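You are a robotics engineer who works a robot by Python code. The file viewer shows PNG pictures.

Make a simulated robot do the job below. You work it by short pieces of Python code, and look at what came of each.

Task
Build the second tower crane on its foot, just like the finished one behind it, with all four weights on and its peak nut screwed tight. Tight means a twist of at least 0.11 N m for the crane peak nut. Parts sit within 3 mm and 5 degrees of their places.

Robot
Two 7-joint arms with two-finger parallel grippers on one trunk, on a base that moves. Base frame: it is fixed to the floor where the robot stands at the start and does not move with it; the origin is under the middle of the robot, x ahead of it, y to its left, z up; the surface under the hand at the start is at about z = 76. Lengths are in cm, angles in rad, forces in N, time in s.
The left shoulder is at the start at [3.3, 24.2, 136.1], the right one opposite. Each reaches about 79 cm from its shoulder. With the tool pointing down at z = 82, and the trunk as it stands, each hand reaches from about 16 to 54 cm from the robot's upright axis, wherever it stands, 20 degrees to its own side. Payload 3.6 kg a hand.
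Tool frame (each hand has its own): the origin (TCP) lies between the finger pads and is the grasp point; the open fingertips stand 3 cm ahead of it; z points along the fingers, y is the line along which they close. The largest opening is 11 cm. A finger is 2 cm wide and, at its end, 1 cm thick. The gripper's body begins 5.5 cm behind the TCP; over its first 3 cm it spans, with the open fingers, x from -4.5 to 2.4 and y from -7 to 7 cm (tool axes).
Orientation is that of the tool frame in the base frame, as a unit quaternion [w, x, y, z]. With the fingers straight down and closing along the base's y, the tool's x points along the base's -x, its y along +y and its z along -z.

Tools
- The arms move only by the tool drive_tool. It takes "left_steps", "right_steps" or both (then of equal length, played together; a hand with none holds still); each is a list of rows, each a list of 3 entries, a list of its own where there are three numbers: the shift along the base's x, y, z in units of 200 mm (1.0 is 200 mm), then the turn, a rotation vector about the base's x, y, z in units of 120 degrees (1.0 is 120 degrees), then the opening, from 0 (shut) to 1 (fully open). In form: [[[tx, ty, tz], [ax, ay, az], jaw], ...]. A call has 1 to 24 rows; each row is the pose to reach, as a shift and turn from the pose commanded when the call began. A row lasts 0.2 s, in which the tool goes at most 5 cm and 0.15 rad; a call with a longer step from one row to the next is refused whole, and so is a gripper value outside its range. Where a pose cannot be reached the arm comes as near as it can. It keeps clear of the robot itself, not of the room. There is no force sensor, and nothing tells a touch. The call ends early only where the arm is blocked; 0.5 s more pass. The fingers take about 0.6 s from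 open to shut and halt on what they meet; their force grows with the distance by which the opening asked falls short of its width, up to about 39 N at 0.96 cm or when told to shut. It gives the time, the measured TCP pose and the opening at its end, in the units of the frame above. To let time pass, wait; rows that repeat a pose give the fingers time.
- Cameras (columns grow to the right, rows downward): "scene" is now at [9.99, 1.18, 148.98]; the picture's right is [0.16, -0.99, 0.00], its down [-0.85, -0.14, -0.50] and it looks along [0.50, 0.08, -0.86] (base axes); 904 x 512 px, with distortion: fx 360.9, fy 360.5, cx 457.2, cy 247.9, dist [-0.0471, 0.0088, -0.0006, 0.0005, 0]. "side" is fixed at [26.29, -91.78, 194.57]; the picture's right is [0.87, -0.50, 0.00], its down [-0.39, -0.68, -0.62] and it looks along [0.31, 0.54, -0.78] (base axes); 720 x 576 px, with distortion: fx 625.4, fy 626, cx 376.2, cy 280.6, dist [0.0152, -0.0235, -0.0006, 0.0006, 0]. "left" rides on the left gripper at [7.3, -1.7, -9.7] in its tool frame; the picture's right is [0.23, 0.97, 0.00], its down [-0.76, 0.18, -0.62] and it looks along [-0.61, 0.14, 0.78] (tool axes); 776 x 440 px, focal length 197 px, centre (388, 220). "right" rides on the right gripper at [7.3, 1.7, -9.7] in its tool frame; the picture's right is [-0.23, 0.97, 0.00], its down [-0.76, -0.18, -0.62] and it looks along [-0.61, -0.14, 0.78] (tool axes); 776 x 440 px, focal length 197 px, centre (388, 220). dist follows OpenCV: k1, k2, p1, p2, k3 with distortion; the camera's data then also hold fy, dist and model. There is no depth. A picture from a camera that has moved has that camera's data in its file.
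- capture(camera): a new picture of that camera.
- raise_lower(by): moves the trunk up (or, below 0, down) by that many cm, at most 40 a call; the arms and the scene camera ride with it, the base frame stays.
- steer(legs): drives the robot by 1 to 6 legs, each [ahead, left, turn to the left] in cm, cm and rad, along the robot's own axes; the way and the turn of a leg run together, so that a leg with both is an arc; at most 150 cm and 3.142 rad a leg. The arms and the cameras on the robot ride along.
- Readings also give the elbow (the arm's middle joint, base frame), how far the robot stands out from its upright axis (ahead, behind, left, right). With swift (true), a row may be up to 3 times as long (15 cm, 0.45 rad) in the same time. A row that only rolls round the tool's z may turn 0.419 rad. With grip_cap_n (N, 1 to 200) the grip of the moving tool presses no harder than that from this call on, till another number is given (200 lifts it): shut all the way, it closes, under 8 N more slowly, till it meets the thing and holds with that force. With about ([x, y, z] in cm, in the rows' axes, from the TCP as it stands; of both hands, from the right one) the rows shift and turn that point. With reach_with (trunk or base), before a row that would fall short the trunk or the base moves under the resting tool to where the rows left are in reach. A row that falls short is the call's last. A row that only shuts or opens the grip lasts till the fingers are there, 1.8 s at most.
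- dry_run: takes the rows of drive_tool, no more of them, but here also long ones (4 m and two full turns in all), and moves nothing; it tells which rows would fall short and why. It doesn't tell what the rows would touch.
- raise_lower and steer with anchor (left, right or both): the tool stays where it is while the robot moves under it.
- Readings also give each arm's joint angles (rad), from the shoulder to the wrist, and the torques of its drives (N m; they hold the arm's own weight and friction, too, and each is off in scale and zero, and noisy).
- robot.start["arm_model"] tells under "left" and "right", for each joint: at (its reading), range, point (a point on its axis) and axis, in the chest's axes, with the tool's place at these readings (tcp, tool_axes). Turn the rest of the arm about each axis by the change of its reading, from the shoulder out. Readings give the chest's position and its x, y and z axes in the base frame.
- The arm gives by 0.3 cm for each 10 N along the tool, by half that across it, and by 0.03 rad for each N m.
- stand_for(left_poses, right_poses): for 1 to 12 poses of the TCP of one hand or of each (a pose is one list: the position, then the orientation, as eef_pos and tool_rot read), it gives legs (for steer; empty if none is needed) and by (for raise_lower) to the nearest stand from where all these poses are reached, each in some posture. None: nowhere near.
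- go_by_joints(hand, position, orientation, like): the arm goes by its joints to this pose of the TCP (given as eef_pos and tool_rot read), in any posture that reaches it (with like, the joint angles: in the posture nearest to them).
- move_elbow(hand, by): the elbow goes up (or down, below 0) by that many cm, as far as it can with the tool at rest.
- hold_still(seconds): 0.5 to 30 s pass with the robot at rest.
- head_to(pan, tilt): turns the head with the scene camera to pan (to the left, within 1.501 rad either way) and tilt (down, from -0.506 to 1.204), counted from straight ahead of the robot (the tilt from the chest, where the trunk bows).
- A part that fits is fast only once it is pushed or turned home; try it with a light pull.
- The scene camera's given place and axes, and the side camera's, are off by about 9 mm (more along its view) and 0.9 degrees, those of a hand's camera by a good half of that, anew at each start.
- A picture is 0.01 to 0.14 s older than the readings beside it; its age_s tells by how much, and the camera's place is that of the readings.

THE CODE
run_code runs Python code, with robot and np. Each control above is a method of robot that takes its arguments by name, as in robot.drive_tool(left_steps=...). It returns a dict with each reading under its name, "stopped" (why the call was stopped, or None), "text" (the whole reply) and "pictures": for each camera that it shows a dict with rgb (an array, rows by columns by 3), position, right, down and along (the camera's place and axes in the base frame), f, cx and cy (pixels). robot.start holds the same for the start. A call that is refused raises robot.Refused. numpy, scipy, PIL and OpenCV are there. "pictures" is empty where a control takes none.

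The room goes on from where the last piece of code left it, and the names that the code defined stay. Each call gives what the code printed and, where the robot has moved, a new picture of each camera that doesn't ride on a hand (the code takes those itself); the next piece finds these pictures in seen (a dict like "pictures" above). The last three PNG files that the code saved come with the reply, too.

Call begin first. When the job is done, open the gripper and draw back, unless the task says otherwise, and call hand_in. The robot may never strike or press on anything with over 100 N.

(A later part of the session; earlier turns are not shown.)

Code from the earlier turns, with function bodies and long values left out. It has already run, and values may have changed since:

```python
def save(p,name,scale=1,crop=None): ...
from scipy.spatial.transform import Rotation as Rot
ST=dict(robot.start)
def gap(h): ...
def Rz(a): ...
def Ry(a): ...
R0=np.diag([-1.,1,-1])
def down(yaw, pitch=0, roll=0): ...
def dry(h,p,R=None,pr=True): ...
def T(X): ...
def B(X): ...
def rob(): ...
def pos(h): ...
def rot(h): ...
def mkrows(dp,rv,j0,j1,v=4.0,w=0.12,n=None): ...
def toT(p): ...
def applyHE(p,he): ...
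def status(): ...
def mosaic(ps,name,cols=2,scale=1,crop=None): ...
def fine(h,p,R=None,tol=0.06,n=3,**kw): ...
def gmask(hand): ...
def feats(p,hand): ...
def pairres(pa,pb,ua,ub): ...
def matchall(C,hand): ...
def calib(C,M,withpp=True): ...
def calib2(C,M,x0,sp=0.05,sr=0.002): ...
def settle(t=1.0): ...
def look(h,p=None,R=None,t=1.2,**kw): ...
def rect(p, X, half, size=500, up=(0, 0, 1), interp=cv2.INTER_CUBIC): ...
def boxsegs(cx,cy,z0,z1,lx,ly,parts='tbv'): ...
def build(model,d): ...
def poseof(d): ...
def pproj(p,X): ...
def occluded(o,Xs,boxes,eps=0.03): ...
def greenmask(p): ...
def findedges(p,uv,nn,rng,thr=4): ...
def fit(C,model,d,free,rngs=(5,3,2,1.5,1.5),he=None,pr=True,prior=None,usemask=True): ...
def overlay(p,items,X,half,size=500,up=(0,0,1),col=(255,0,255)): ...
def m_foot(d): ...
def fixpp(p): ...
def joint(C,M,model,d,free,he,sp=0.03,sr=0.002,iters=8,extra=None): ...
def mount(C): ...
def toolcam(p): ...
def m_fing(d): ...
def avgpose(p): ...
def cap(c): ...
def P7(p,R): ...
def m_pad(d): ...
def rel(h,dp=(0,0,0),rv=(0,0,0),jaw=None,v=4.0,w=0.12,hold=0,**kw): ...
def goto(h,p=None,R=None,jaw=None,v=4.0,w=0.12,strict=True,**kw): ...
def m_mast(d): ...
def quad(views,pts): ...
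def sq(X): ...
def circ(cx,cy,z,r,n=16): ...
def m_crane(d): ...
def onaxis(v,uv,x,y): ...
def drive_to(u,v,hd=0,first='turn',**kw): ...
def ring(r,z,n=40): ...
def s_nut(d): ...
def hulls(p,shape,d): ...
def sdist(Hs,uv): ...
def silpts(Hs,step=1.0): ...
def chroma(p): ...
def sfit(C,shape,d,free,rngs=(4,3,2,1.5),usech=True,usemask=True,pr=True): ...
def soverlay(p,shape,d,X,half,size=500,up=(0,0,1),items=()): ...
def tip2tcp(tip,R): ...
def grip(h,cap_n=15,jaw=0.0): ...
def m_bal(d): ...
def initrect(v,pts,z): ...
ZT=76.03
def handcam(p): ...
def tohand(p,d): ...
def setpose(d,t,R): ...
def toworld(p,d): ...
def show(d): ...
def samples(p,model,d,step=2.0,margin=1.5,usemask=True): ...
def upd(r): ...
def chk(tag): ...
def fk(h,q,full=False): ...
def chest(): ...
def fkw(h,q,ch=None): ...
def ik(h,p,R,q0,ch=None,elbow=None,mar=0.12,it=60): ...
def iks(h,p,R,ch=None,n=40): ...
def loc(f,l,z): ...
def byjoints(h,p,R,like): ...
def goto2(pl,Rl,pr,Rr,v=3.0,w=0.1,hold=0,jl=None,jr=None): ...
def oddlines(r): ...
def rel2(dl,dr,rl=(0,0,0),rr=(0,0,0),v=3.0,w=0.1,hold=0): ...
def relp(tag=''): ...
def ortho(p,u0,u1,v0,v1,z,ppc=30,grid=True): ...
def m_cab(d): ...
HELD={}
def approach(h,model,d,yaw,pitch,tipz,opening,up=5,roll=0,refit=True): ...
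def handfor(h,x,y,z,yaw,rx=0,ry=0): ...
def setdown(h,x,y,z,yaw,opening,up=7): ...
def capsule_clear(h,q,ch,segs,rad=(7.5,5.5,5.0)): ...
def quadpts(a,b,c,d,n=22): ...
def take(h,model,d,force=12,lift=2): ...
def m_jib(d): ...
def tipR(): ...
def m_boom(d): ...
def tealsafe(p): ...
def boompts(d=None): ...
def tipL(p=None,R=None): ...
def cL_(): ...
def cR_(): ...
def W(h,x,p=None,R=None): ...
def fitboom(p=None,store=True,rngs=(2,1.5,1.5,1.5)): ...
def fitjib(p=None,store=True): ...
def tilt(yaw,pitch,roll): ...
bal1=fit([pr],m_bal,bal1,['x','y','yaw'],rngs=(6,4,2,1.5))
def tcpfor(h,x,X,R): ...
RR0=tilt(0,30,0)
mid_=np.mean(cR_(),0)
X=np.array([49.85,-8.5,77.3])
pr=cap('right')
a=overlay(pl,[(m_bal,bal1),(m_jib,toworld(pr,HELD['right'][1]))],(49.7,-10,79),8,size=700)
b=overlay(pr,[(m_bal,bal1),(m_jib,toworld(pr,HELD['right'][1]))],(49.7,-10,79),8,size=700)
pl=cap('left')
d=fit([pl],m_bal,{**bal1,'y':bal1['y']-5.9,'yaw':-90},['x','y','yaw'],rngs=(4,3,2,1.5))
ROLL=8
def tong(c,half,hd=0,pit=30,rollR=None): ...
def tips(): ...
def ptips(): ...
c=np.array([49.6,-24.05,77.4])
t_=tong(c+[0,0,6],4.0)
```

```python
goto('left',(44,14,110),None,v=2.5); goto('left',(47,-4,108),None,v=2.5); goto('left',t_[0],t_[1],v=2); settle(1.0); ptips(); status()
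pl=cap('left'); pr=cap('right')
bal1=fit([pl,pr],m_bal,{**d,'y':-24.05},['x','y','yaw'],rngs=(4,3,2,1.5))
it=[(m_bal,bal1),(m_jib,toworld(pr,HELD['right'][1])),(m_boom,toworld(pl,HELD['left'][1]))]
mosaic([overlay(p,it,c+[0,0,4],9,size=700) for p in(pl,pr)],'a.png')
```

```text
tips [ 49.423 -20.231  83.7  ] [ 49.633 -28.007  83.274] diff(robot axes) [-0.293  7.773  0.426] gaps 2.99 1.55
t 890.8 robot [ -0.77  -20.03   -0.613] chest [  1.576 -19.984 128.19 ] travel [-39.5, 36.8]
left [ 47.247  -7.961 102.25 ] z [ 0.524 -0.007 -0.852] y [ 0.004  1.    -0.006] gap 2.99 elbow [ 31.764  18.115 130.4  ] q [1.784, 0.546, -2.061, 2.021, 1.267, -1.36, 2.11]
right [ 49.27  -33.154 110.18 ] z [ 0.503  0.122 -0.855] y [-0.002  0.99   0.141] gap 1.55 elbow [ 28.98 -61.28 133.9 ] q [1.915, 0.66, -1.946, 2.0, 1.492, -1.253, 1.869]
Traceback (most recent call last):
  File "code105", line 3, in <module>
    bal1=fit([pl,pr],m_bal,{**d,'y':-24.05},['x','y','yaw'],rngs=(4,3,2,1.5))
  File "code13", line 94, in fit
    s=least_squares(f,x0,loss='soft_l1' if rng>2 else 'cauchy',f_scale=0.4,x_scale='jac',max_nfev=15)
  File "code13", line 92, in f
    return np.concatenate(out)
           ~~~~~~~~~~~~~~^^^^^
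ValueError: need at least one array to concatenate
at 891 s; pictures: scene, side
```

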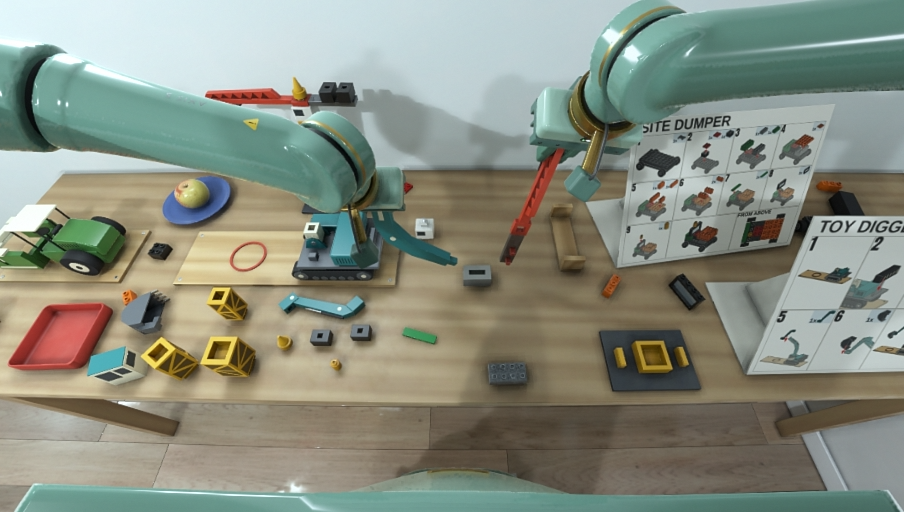

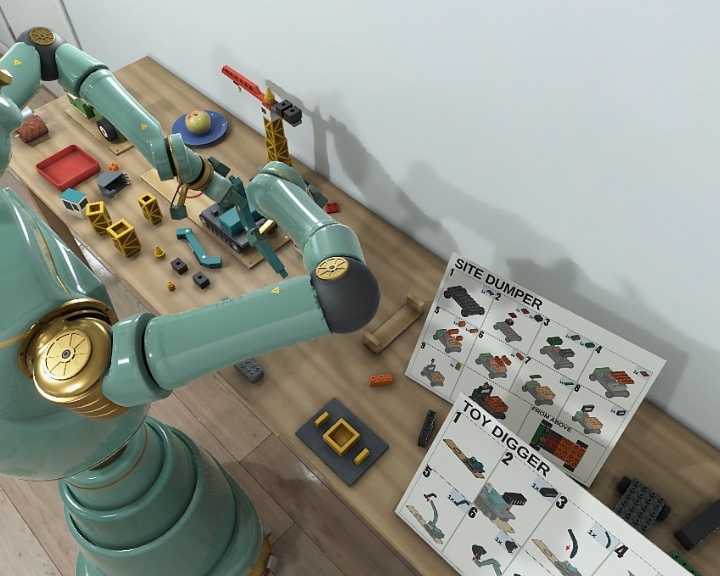

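```python
pr=look('right',pos('right')+[-9,0,0],None,v=2.5)
bal1=fit([pr],m_bal,{**d,'y':-24.05},['x','y','yaw'],rngs=(4,3,2,1.5))
c=np.array([bal1['x'],bal1['y'],77.4])
def gotong(c,half,hd=0,v=1.5,n=2,**kw):
    t=tong(c,half,hd,**kw); ok=goto2(*t,v=v,w=0.06)
    for i in range(n):
        settle(0.6); lat=Rz(hd)@[0,1,0]; a,b=tips(); ea,eb=c+lat*half-a,c-lat*half-b
        if max(np.abs(ea).max(),np.abs(eb).max())<0.08 or not ok: break
        rel2(ea,eb,v=1)
    settle(0.6); return ptips()
gotong(c+[0,0,5],3.6,v=2.5,n=0); gotong(c+[0,0,1.5],3.6); gotong(c,3.5,v=0.6)
def sc(X,half=9,size=700,items=(),up=None):
    p=toT(cap('scene')); up=Rz(rob()[2])@[1,0,0.01] if up is None else up
    return overlay(p,items,X,half,size,up) if items else rect(p,X,half,size,up)['rgb']
a=sc(c); pl=cap('left'); mosaic([a,rect(pl,c,6,700)],'a.png')
```

```text
{'x': 49.738, 'y': -23.917, 'yaw': -89.939} n 104 med [0.12]
tips [ 49.988 -20.119  82.102] [ 49.938 -27.384  82.673] diff(robot axes) [-0.027  7.266 -0.571] gaps 2.99 1.55
tips [ 49.882 -20.411  78.902] [ 49.568 -27.668  78.883] diff(robot axes) [0.236 7.26  0.019] gaps 2.99 1.55
tips [ 49.695 -20.375  77.372] [ 49.715 -27.423  77.357] diff(robot axes) [-0.096  7.048  0.015] gaps 2.99 1.55
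at 903 s; pictures: scene, side, a.png
```

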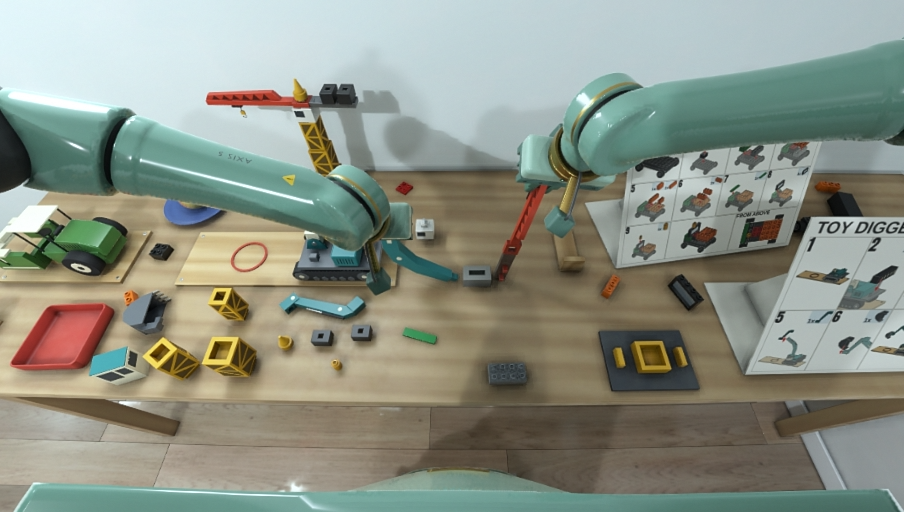

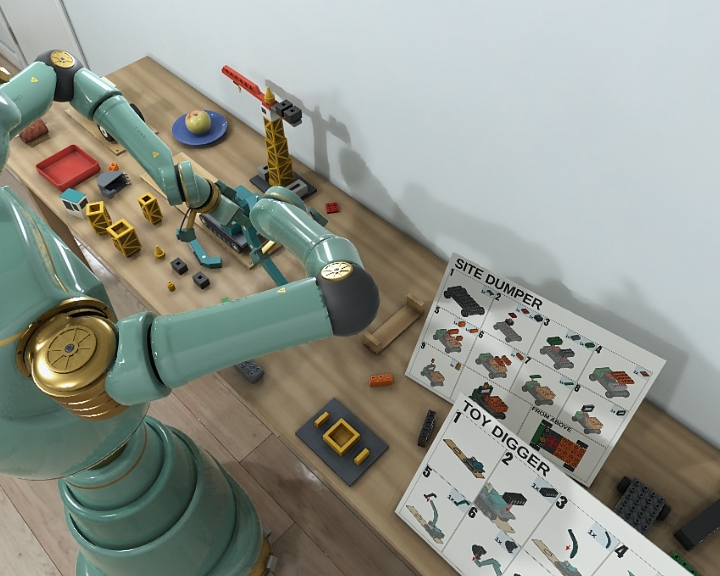

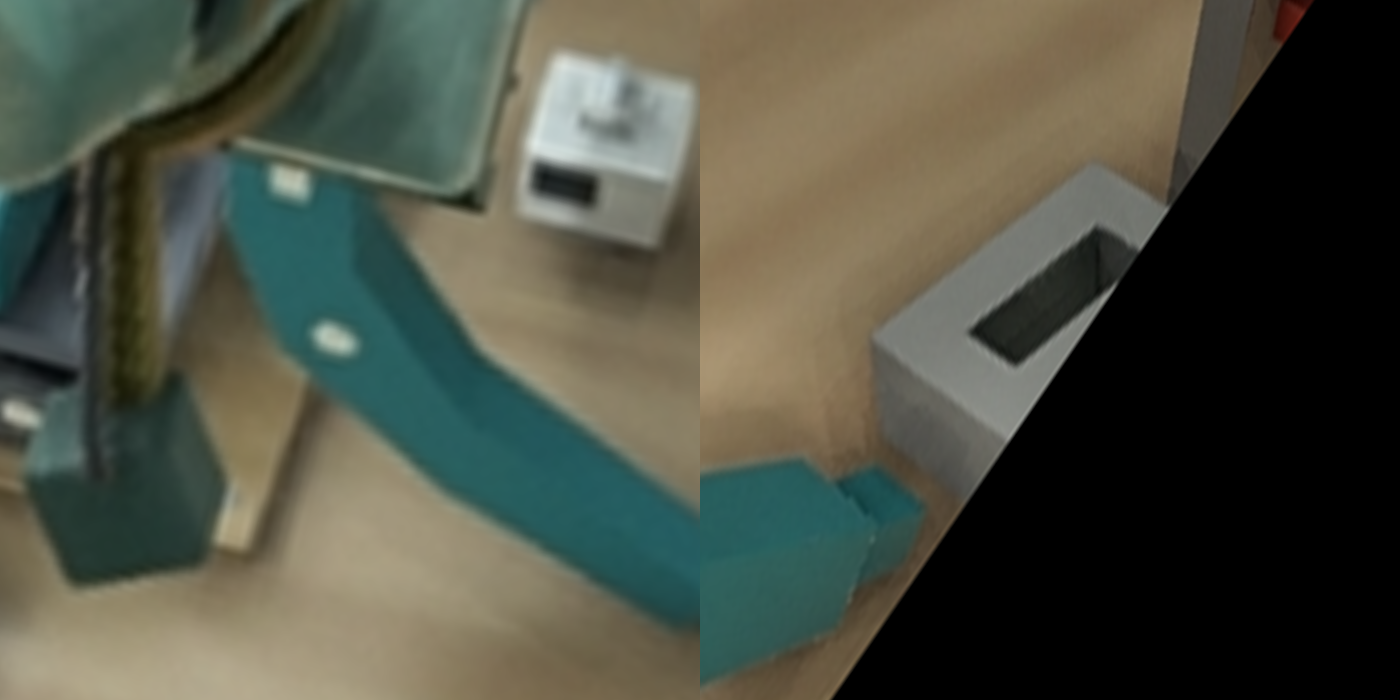

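```python
def sc(X,half=9,size=700,items=(),up=None):
    p=cap('scene'); up=Rz(rob()[2])@[1,0,0.01] if up is None else up
    return overlay(p,items,X,half,size,up) if items else rect(p,X,half,size,up)['rgb']
def tq(): return np.array(ST['left_joint torques'] if 'left_joint torques' in ST else 0)
print([k for k in ST])
lat=np.array([0,1,0.])
R_l0,R_r0=rot('left'),rot('right')
def sq(dl,dr,zl=0,zr=0):
    lat=Rz(rob()[2])@[0,1,0]
    rel2(-lat*dl+[0,0,zl],lat*dr+[0,0,zr],v=0.25); settle(0.7); ptips()
    print('   rot defl',np.round(Rot.from_matrix(rot('left')@R_l0.T).as_rotvec(),4),np.round(Rot.from_matrix(rot('right')@R_r0.T).as_rotvec(),4))
sq(0.7,0.7); sq(0.15,0.3,0.08); sq(0.15,0.3,0.08)
a=sc(c); pl=cap('left'); mosaic([a,rect(pl,c,6,700)],'a.png'); fitboom(pl,store=False); fitjib(store=False)
```

```text
['stopped', 'text', 'time_s', 'left_eef_pos', 'left_tool_rot', 'left_finger_gap', 'left_joint angles', 'left_joint torques', 'left_elbow', 'right_eef_pos', 'right_tool_rot', 'right_finger_gap', 'right_joint angles', 'right_joint torques', 'right_elbow', 'trunk travel left (down, up)', 'robot x, y, heading', 'stands out', 'chest position', 'chest axes', 'head pan, tilt', 'pictures', 'arm_model', "left joints allow a turn about the tool's z of", "right joints allow a turn about the tool's z of", 'right hand out of reach, approached as far as the arm can', 'left hand out of reach, approached as far as the arm can', 'the left hand was carried 2.7 cm aside', 'the right hand was carried 2.4 cm aside']
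tips [ 49.765 -21.034  77.462] [ 49.706 -26.731  77.417] diff(robot axes) [-0.002  5.697  0.045] gaps 2.99 1.55
   rot defl [0. 0. 0.] [-0.002  0.    -0.001]
tips [ 49.855 -21.079  77.456] [ 49.945 -26.727  77.454] diff(robot axes) [-0.151  5.646  0.002] gaps 2.99 1.55
   rot defl [0.004 0.001 0.003] [-0.011 -0.002 -0.001]
tips [ 49.822 -21.076  77.384] [ 49.826 -26.457  77.365] diff(robot axes) [-0.062  5.38   0.019] gaps 2.99 1.56
   rot defl [0.012 0.    0.002] [-0.01  -0.    -0.001]
{'x': -3.755, 'y': -2.939, 'yaw': -154.504, 'ry': -57.086} n 227 med [0.23]
{'x': -8.693, 'y': -0.049, 'yaw': 0.173} n 313 med [0.27]
at 907 s; pictures: scene, side, a.png
```

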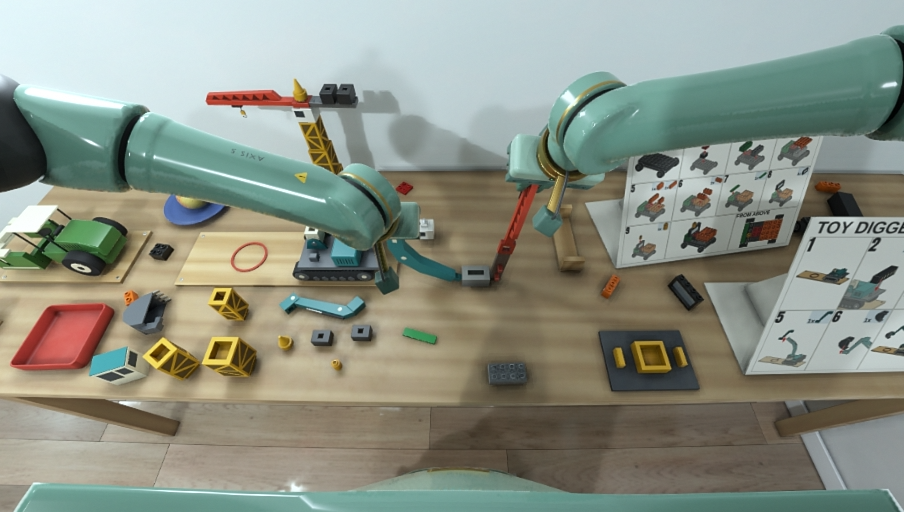

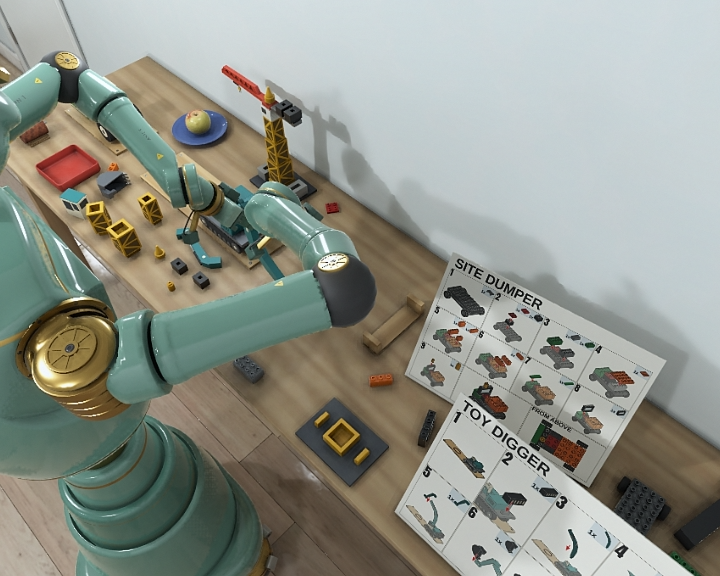

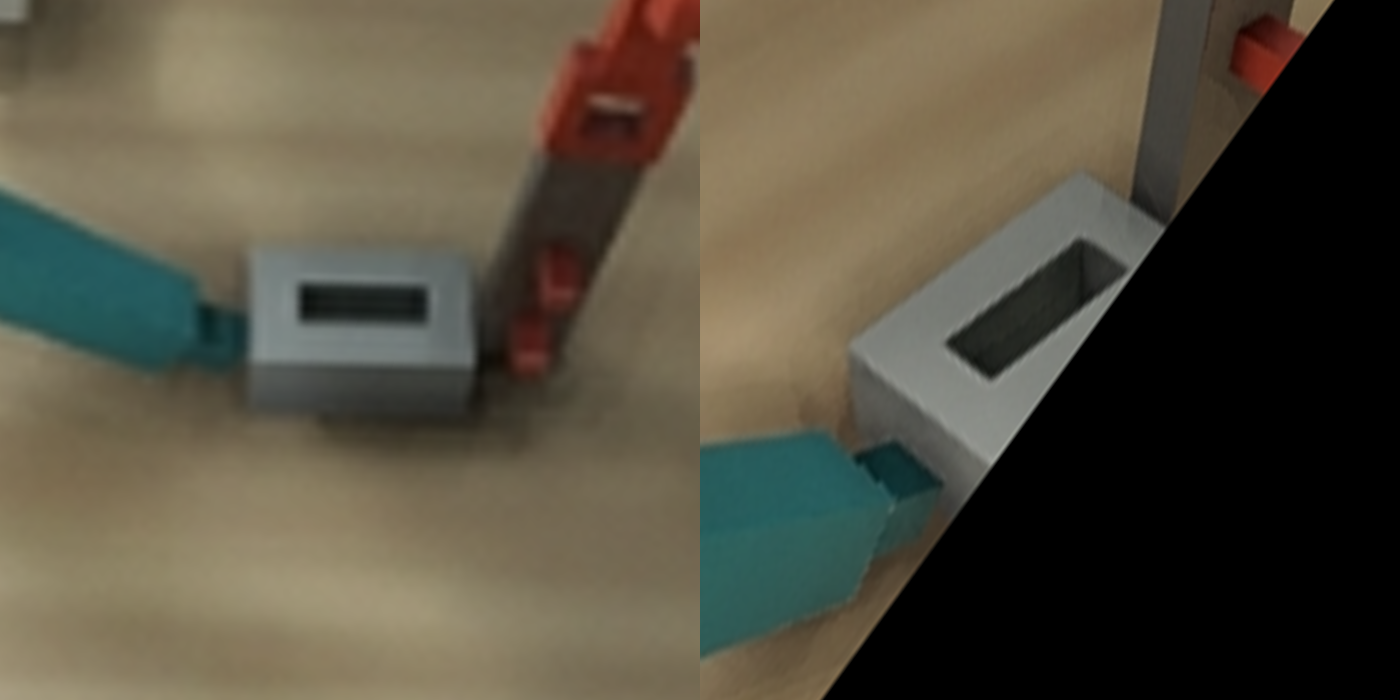

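```python
sq(0.1,0.2,0.05)
def up2(dz,v=0.5,d=(0,0)):
    ok=rel2((d[0],d[1],dz),(d[0],d[1],dz),v=v); settle(0.7); ptips(); return ok
up2(2.0)
def tview(name='a.png'):
    a,b=tips(); cc=(a+b)/2; pl=cap('left'); mosaic([sc(cc),rect(pl,cc,6,700)],name); return pl
pl=tview(); fitboom(pl,store=False); fitjib(store=False)
print('   rot defl',np.round(Rot.from_matrix(rot('left')@R_l0.T).as_rotvec(),4),np.round(Rot.from_matrix(rot('right')@R_r0.T).as_rotvec(),4))
```

```text
tips [ 49.795 -21.173  77.549] [ 49.765 -26.363  77.344] diff(robot axes) [-0.026  5.189  0.205] gaps 2.99 1.56
   rot defl [ 0.014 -0.     0.004] [-0.015  0.     0.   ]
tips [ 49.848 -21.269  79.415] [ 49.824 -26.426  79.356] diff(robot axes) [-0.031  5.157  0.059] gaps 2.99 1.56
{'x': -3.786, 'y': -2.908, 'yaw': -154.679, 'ry': -57.195} n 230 med [0.26]
{'x': -8.685, 'y': -0.107, 'yaw': 0.333} n 308 med [0.25]
   rot defl [0.008 0.001 0.002] [-0.012  0.    -0.001]
at 911 s; pictures: scene, side, a.png
```

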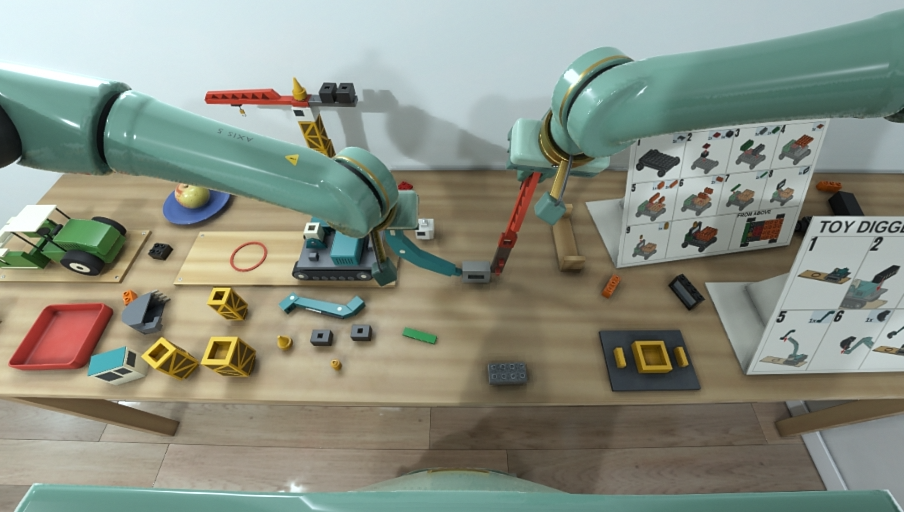

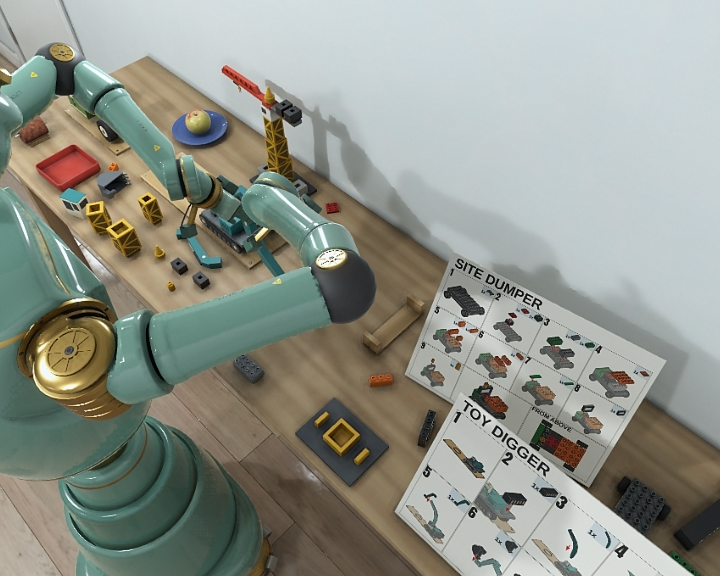

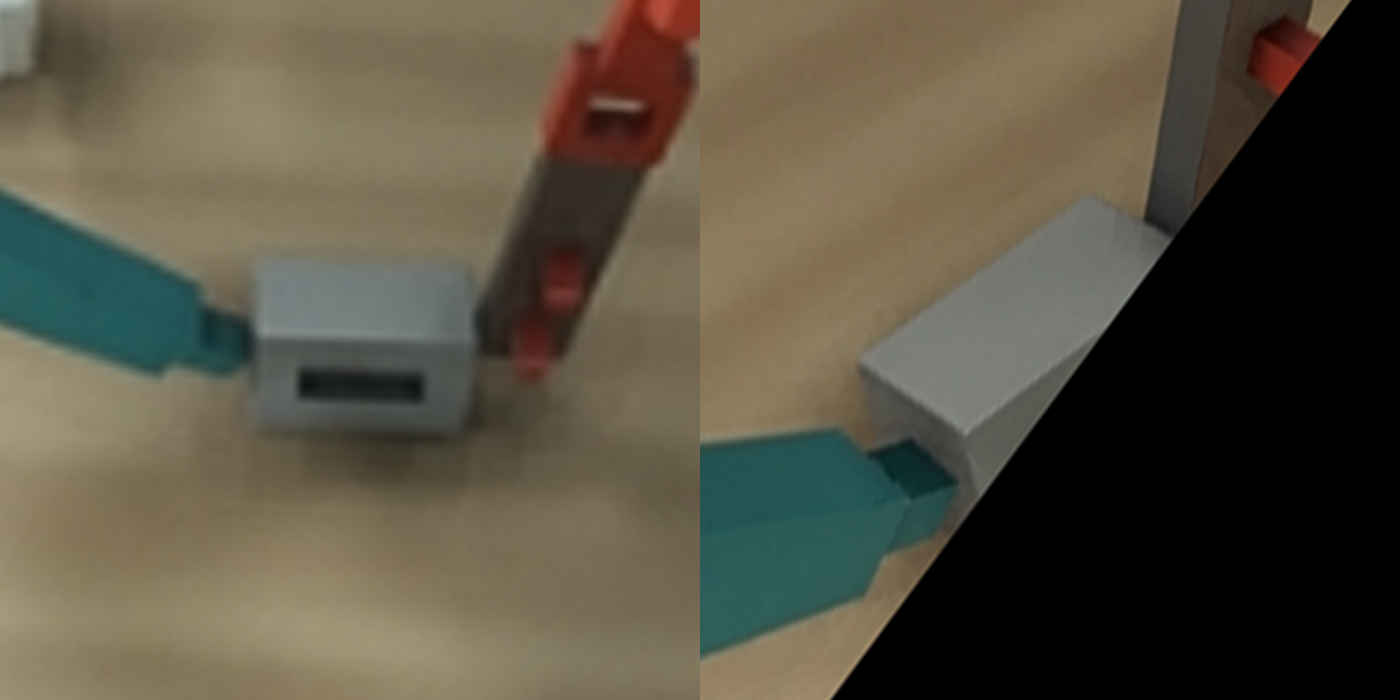

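```python
sq(0.2,0.35,0.1)
pl0=cap('left'); a,b=tips(); cc=(a+b)/2; ims=[rect(pl0,cc,5,460)]
for k in range(2):
    settle(15); ptips(); p_=cap('left'); ims.append(rect(p_,cc,5,460))
mosaic(ims,'a.png',cols=3); fitboom(p_,store=False); fitjib(store=False)
print('   rot defl',np.round(Rot.from_matrix(rot('left')@R_l0.T).as_rotvec(),4),np.round(Rot.from_matrix(rot('right')@R_r0.T).as_rotvec(),4))
```

```text
tips [ 49.832 -21.158  79.61 ] [ 49.757 -26.173  79.312] diff(robot axes) [0.021 5.015 0.298] gaps 2.99 1.56
   rot defl [ 0.013  0.002 -0.   ] [-0.019 -0.001  0.001]
tips [ 49.816 -21.214  79.658] [ 49.746 -26.164  79.31 ] diff(robot axes) [0.018 4.951 0.349] gaps 2.99 1.54
tips [ 49.804 -21.251  79.68 ] [ 49.758 -26.083  79.334] diff(robot axes) [-0.005  4.832  0.347] gaps 2.99 1.54
{'x': -3.897, 'y': -2.814, 'yaw': -155.231, 'ry': -57.428} n 190 med [0.21]
{'x': -8.72, 'y': -0.198, 'yaw': 0.628} n 312 med [0.27]
   rot defl [0.009 0.003 0.   ] [-0.017 -0.001 -0.001]
at 942 s; pictures: scene, side, a.png
```

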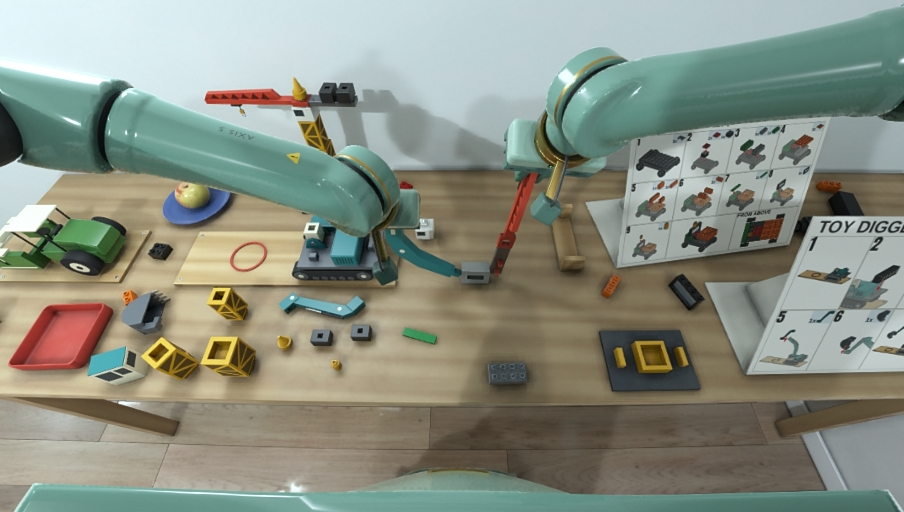

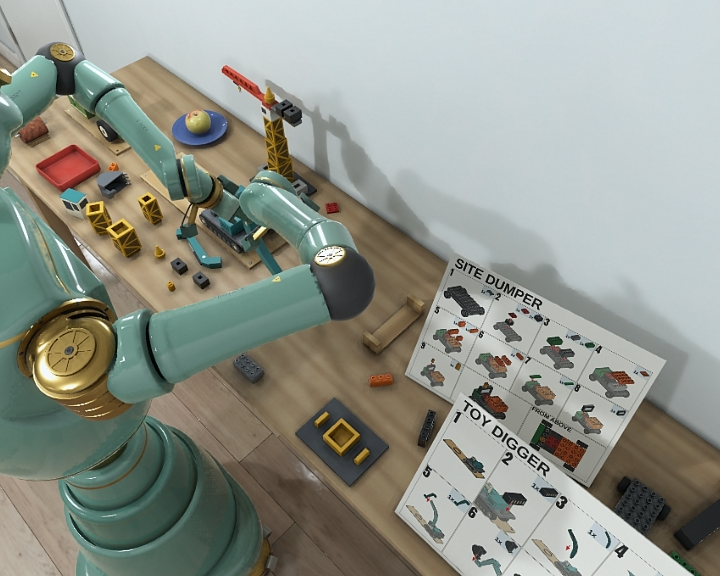

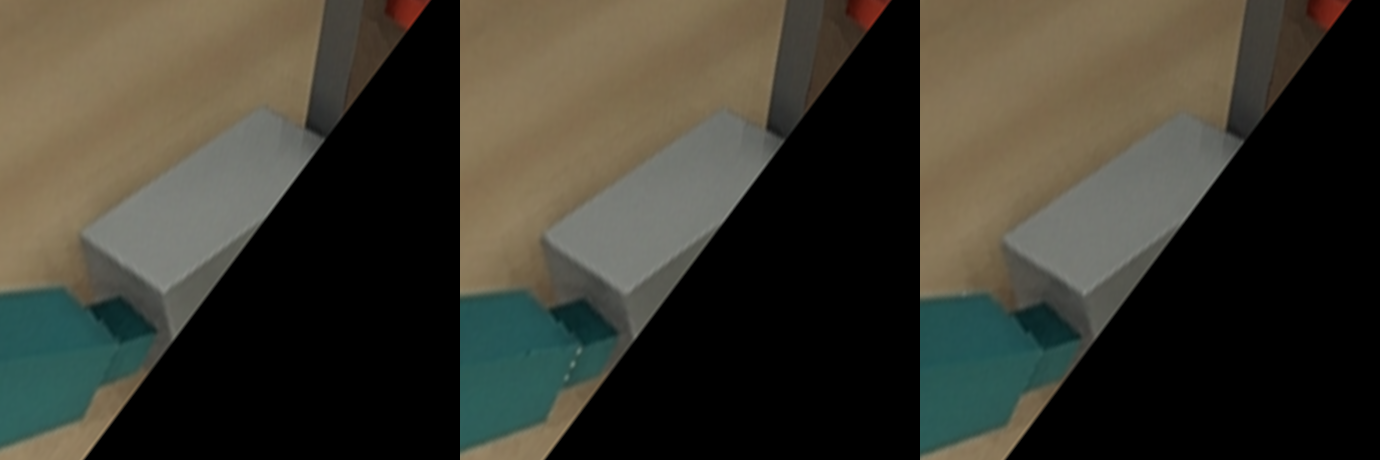

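```python
def defl():
    hd=rob()[2]; Rl=Rz(hd-HD0)@R_l0; Rr=Rz(hd-HD0)@R_r0
    a,b=[Rot.from_matrix(rot(h)@R.T).as_rotvec()@Rz(hd) for h,R in(('left',Rl),('right',Rr))]; print('   defl',np.round(a,4),np.round(b,4)); return a[0],b[0]
HD0=rob()[2]
def rl(by):
    r=upd(robot.raise_lower(by=by)); odd=oddlines(r)
    if odd or r['stopped']: print('>>',odd,r['stopped'])
    settle(0.5); ptips(); defl(); return r
def st(legs):
    r=upd(robot.steer(legs=legs)); odd=oddlines(r)
    if odd or r['stopped']: print('>>',odd,r['stopped'])
    settle(0.5); ptips(); defl(); return r
def snap(half=5,size=460):
    a,b=tips(); return rect(cap('left'),(a+b)/2,half,size)
ims=[]
rl(3); ims.append(snap()); rl(-3); ims.append(snap()); st([[-8,0,0]]); ims.append(snap())
mosaic(ims,'a.png',cols=3); status()
```

```text
tips [ 49.661 -21.849  82.822] [ 49.696 -25.568  82.43 ] diff(robot axes) [-0.075  3.718  0.392] gaps 2.99 1.53
   defl [-0.005  0.003  0.003] [-0.003  0.001 -0.003]
tips [ 49.847 -22.083  80.448] [ 49.919 -25.642  79.635] diff(robot axes) [-0.11   3.559  0.813] gaps 2.97 1.53
   defl [-0.021 -0.004  0.005] [-0.003 -0.004 -0.001]
tips [ 41.704 -21.78   79.652] [ 41.777 -25.447  79.489] diff(robot axes) [-0.094  3.666  0.162] gaps 2.93 1.53
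   defl [-0.005  0.003 -0.002] [-0.001  0.001 -0.008]
t 946.7 robot [ -9.179 -19.728  -0.327] chest [ -6.323 -19.859 128.19 ] travel [-39.5, 36.8]
left [39.356 -9.554 98.21 ] z [ 0.528 -0.002 -0.849] y [-0.003  1.    -0.004] gap 2.93 elbow [ 18.23   17.181 110.86 ] q [0.953, 0.52, -1.201, 1.948, 1.098, -1.911, 1.834]
right [ 41.515 -30.574 106.4  ] z [ 0.499  0.117 -0.858] y [0.01 0.99 0.14] gap 1.53 elbow [ 21.725 -59.836 121.8  ] q [1.403, 0.609, -1.452, 1.944, 1.389, -1.641, 1.881]
at 947 s; pictures: scene, side, a.png
```

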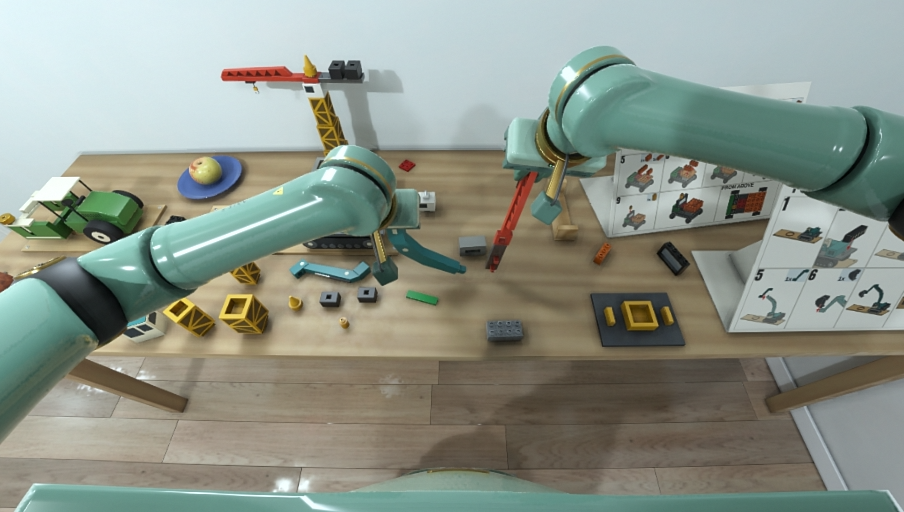

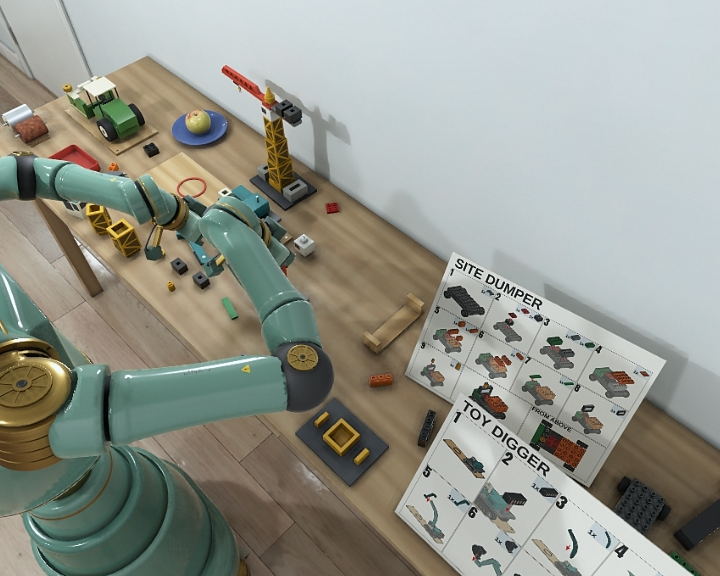

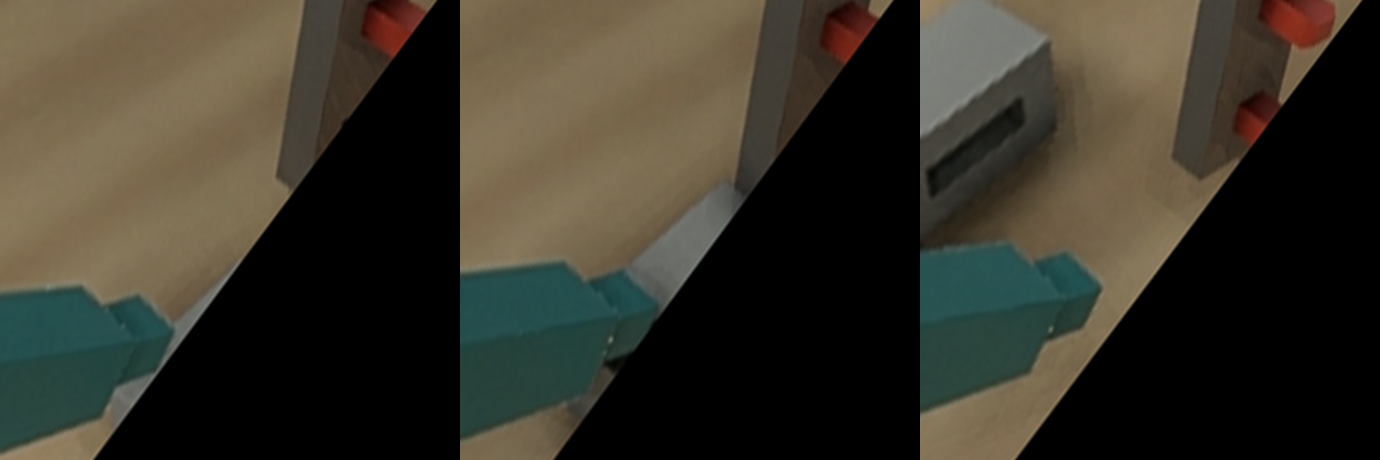

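```python
rel2((0,3,2),(0,-2,2),v=1.5); settle(1.0)
pl=cap('left'); pr=cap('right')
show(HELD['left'][1]); fitboom(pl,rngs=(4,3,2,1.5,1.5)); fitjib(pr)
print(bal1)
b0={**bal1,'x':48.2,'y':-23.7,'z':77.73}
b0=setpose(b0,[48.2,-23.7,77.73],Ry(-90)@Rz(-90))
b0=fit([pl,pr],m_bal,b0,['x','y'],rngs=(8,6,4,2,1.5))
it=[(m_bal,b0),(m_jib,toworld(pr,HELD['right'][1])),(m_boom,toworld(pl,HELD['left'][1]))]
mosaic([overlay(p,it,(47,-23.7,79),8,size=700) for p in(pl,pr)],'a.png'); show(b0)
```

```text
{'x': -3.794, 'y': -2.978, 'z': -8.713, 'yaw': -154.304, 'rx': 0.399, 'ry': -57.922}
{'x': -3.84, 'y': -3.021, 'yaw': -154.018, 'ry': -59.559} n 255 med [0.28]
{'x': -8.869, 'y': 0.044, 'yaw': -0.051} n 251 med [0.26]
{'x': 49.738199505001, 'y': -23.916828694750006, 'z': 78.6, 'yaw': -89.93866828478724, 'lx': 5.592111748303459, 'ly': 3.372866633146818, 'H': 2.597070818741359, 'sx': 3.2296633269631596, 'sy': 1.039300532182212, 'rx': 0, 'ry': 0}
{'x': 47.631, 'y': -23.102} n 226 med [0.34 0.33]
{'x': 47.631, 'y': -23.102, 'z': 77.73, 'yaw': -90.0, 'rx': 0.0, 'ry': -90.0}
at 949 s; pictures: scene, side, a.png
```

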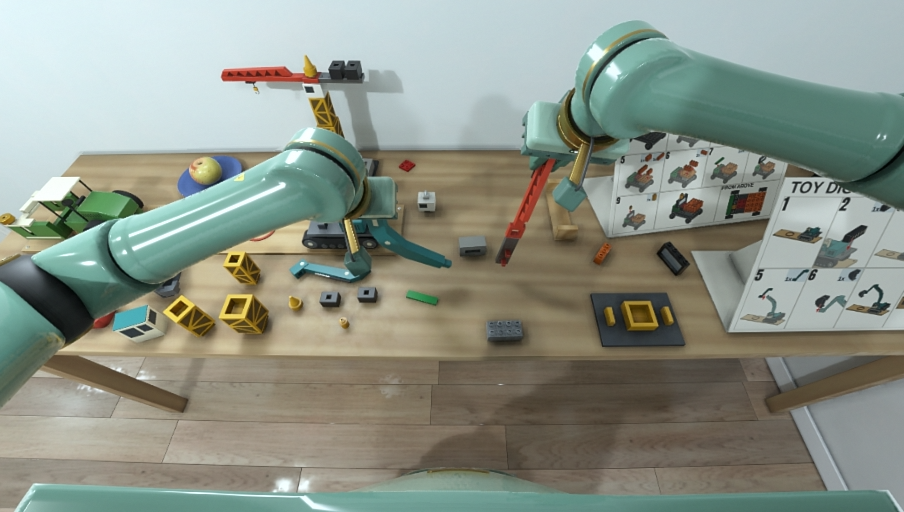

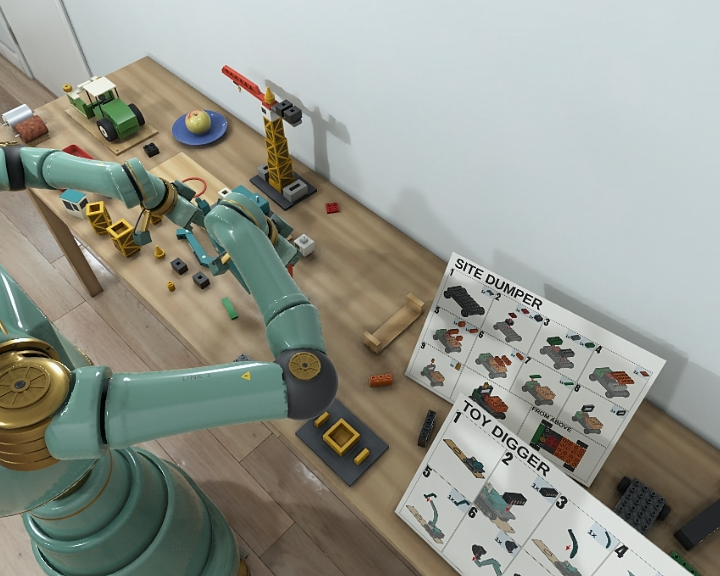

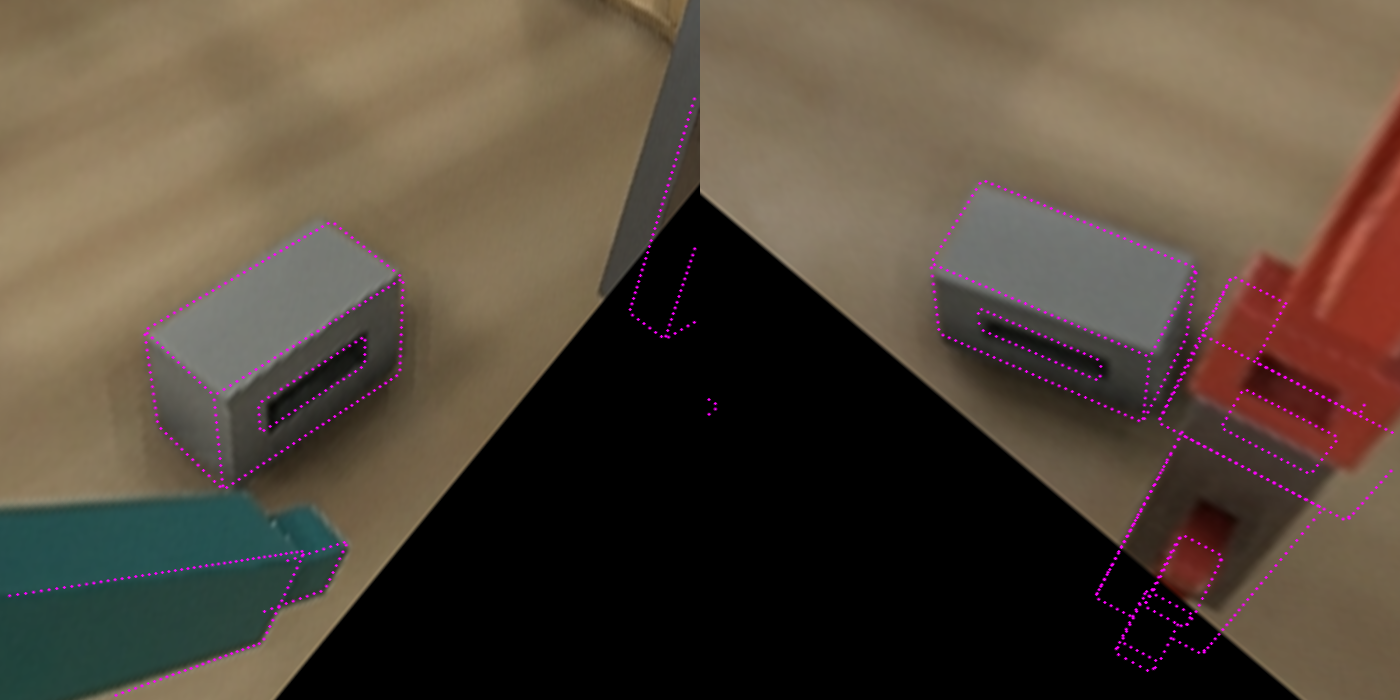

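```python
def m_side(d): # origin: block centre; x long side, y slot axis, z up
    s=[]
    for y in(-d['H']/2,d['H']/2):
        c=[(-d['sx']/2,y,-d['sy']/2),(d['sx']/2,y,-d['sy']/2),(d['sx']/2,y,d['sy']/2),(-d['sx']/2,y,d['sy']/2)]
        s+=[[c[i],c[(i+1)%4]] for i in range(4)]
    return [(0,0,-d['ly']/2,d['ly']/2,d['lx'],d['H'])],s
s1={**bal1,'x':48.95,'y':-23.15,'z':ZT+bal1['ly']/2,'yaw':-90,'rx':0,'ry':0}
s1=fit([pl,pr],m_side,s1,['x','y','yaw'],rngs=(3,2,1.5))
def relcam(p,h='right'):
    # picture p expressed in the frame of hand h (hand axes as for HELD)
    q=dict(p); Rh=rot(h)@R0; t=pos(h)
    q['position']=(p['position']-t)@Rh
    for k in('right','down','along'): q[k]=p[k]@Rh
    return q
V=[handcam(pr)]
goto('left',(33,-8,101),tilt(0,32,0),v=2.5)
for P,R in [((45,-30,111),tilt(0,30,0)),((45,-26,113),tilt(-40,30,0)),((47,-29,114),tilt(35,30,0))]:
    goto('right',P,R,v=2.5); settle(1.2); V.append(relcam(cap('left')))
hj=dict(HELD['right'][1]); hj['ry']-=2.3; hj['x']+=0.55; hj['z']-=0.35
hj=fit(V,m_jib,hj,['x','y','z','yaw','rx','ry'],rngs=(6,4,3,2))
hj=fit(V,m_jib,hj,['x','y','z','yaw','rx','ry','hub','cl','cw','c1','c2','ph','pw','t','hole'],rngs=(3,2,1.5,1.5))
t,R=poseof(hj); Xc=t+R@[-4.5,0,0]
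mosaic([overlay(p,[(m_jib,hj)],Xc,7.5,size=700,up=R[:,0]) for p in V],'a.png')
```

```text
{'x': 48.916, 'y': -23.13, 'yaw': -85.022} n 240 med [0.23 0.28]
{'x': -8.334, 'y': 0.071, 'z': -14.932, 'yaw': -0.18, 'rx': 1.406, 'ry': -61.592} n 1391 med [0.39 0.27 0.22 0.29]
{'x': -8.315, 'y': 0.067, 'z': -14.942, 'yaw': -0.147, 'rx': 0.972, 'ry': -61.645, 'hub': 3.09, 'cl': 10.362, 'cw': 2.328, 'c1': 5.587, 'c2': 8.769, 'ph': 1.294, 'pw': 0.807, 't': 0.937, 'hole': 1.476} n 1353 med [0.38 0.24 0.18 0.29]
at 959 s; pictures: scene, side, a.png
```

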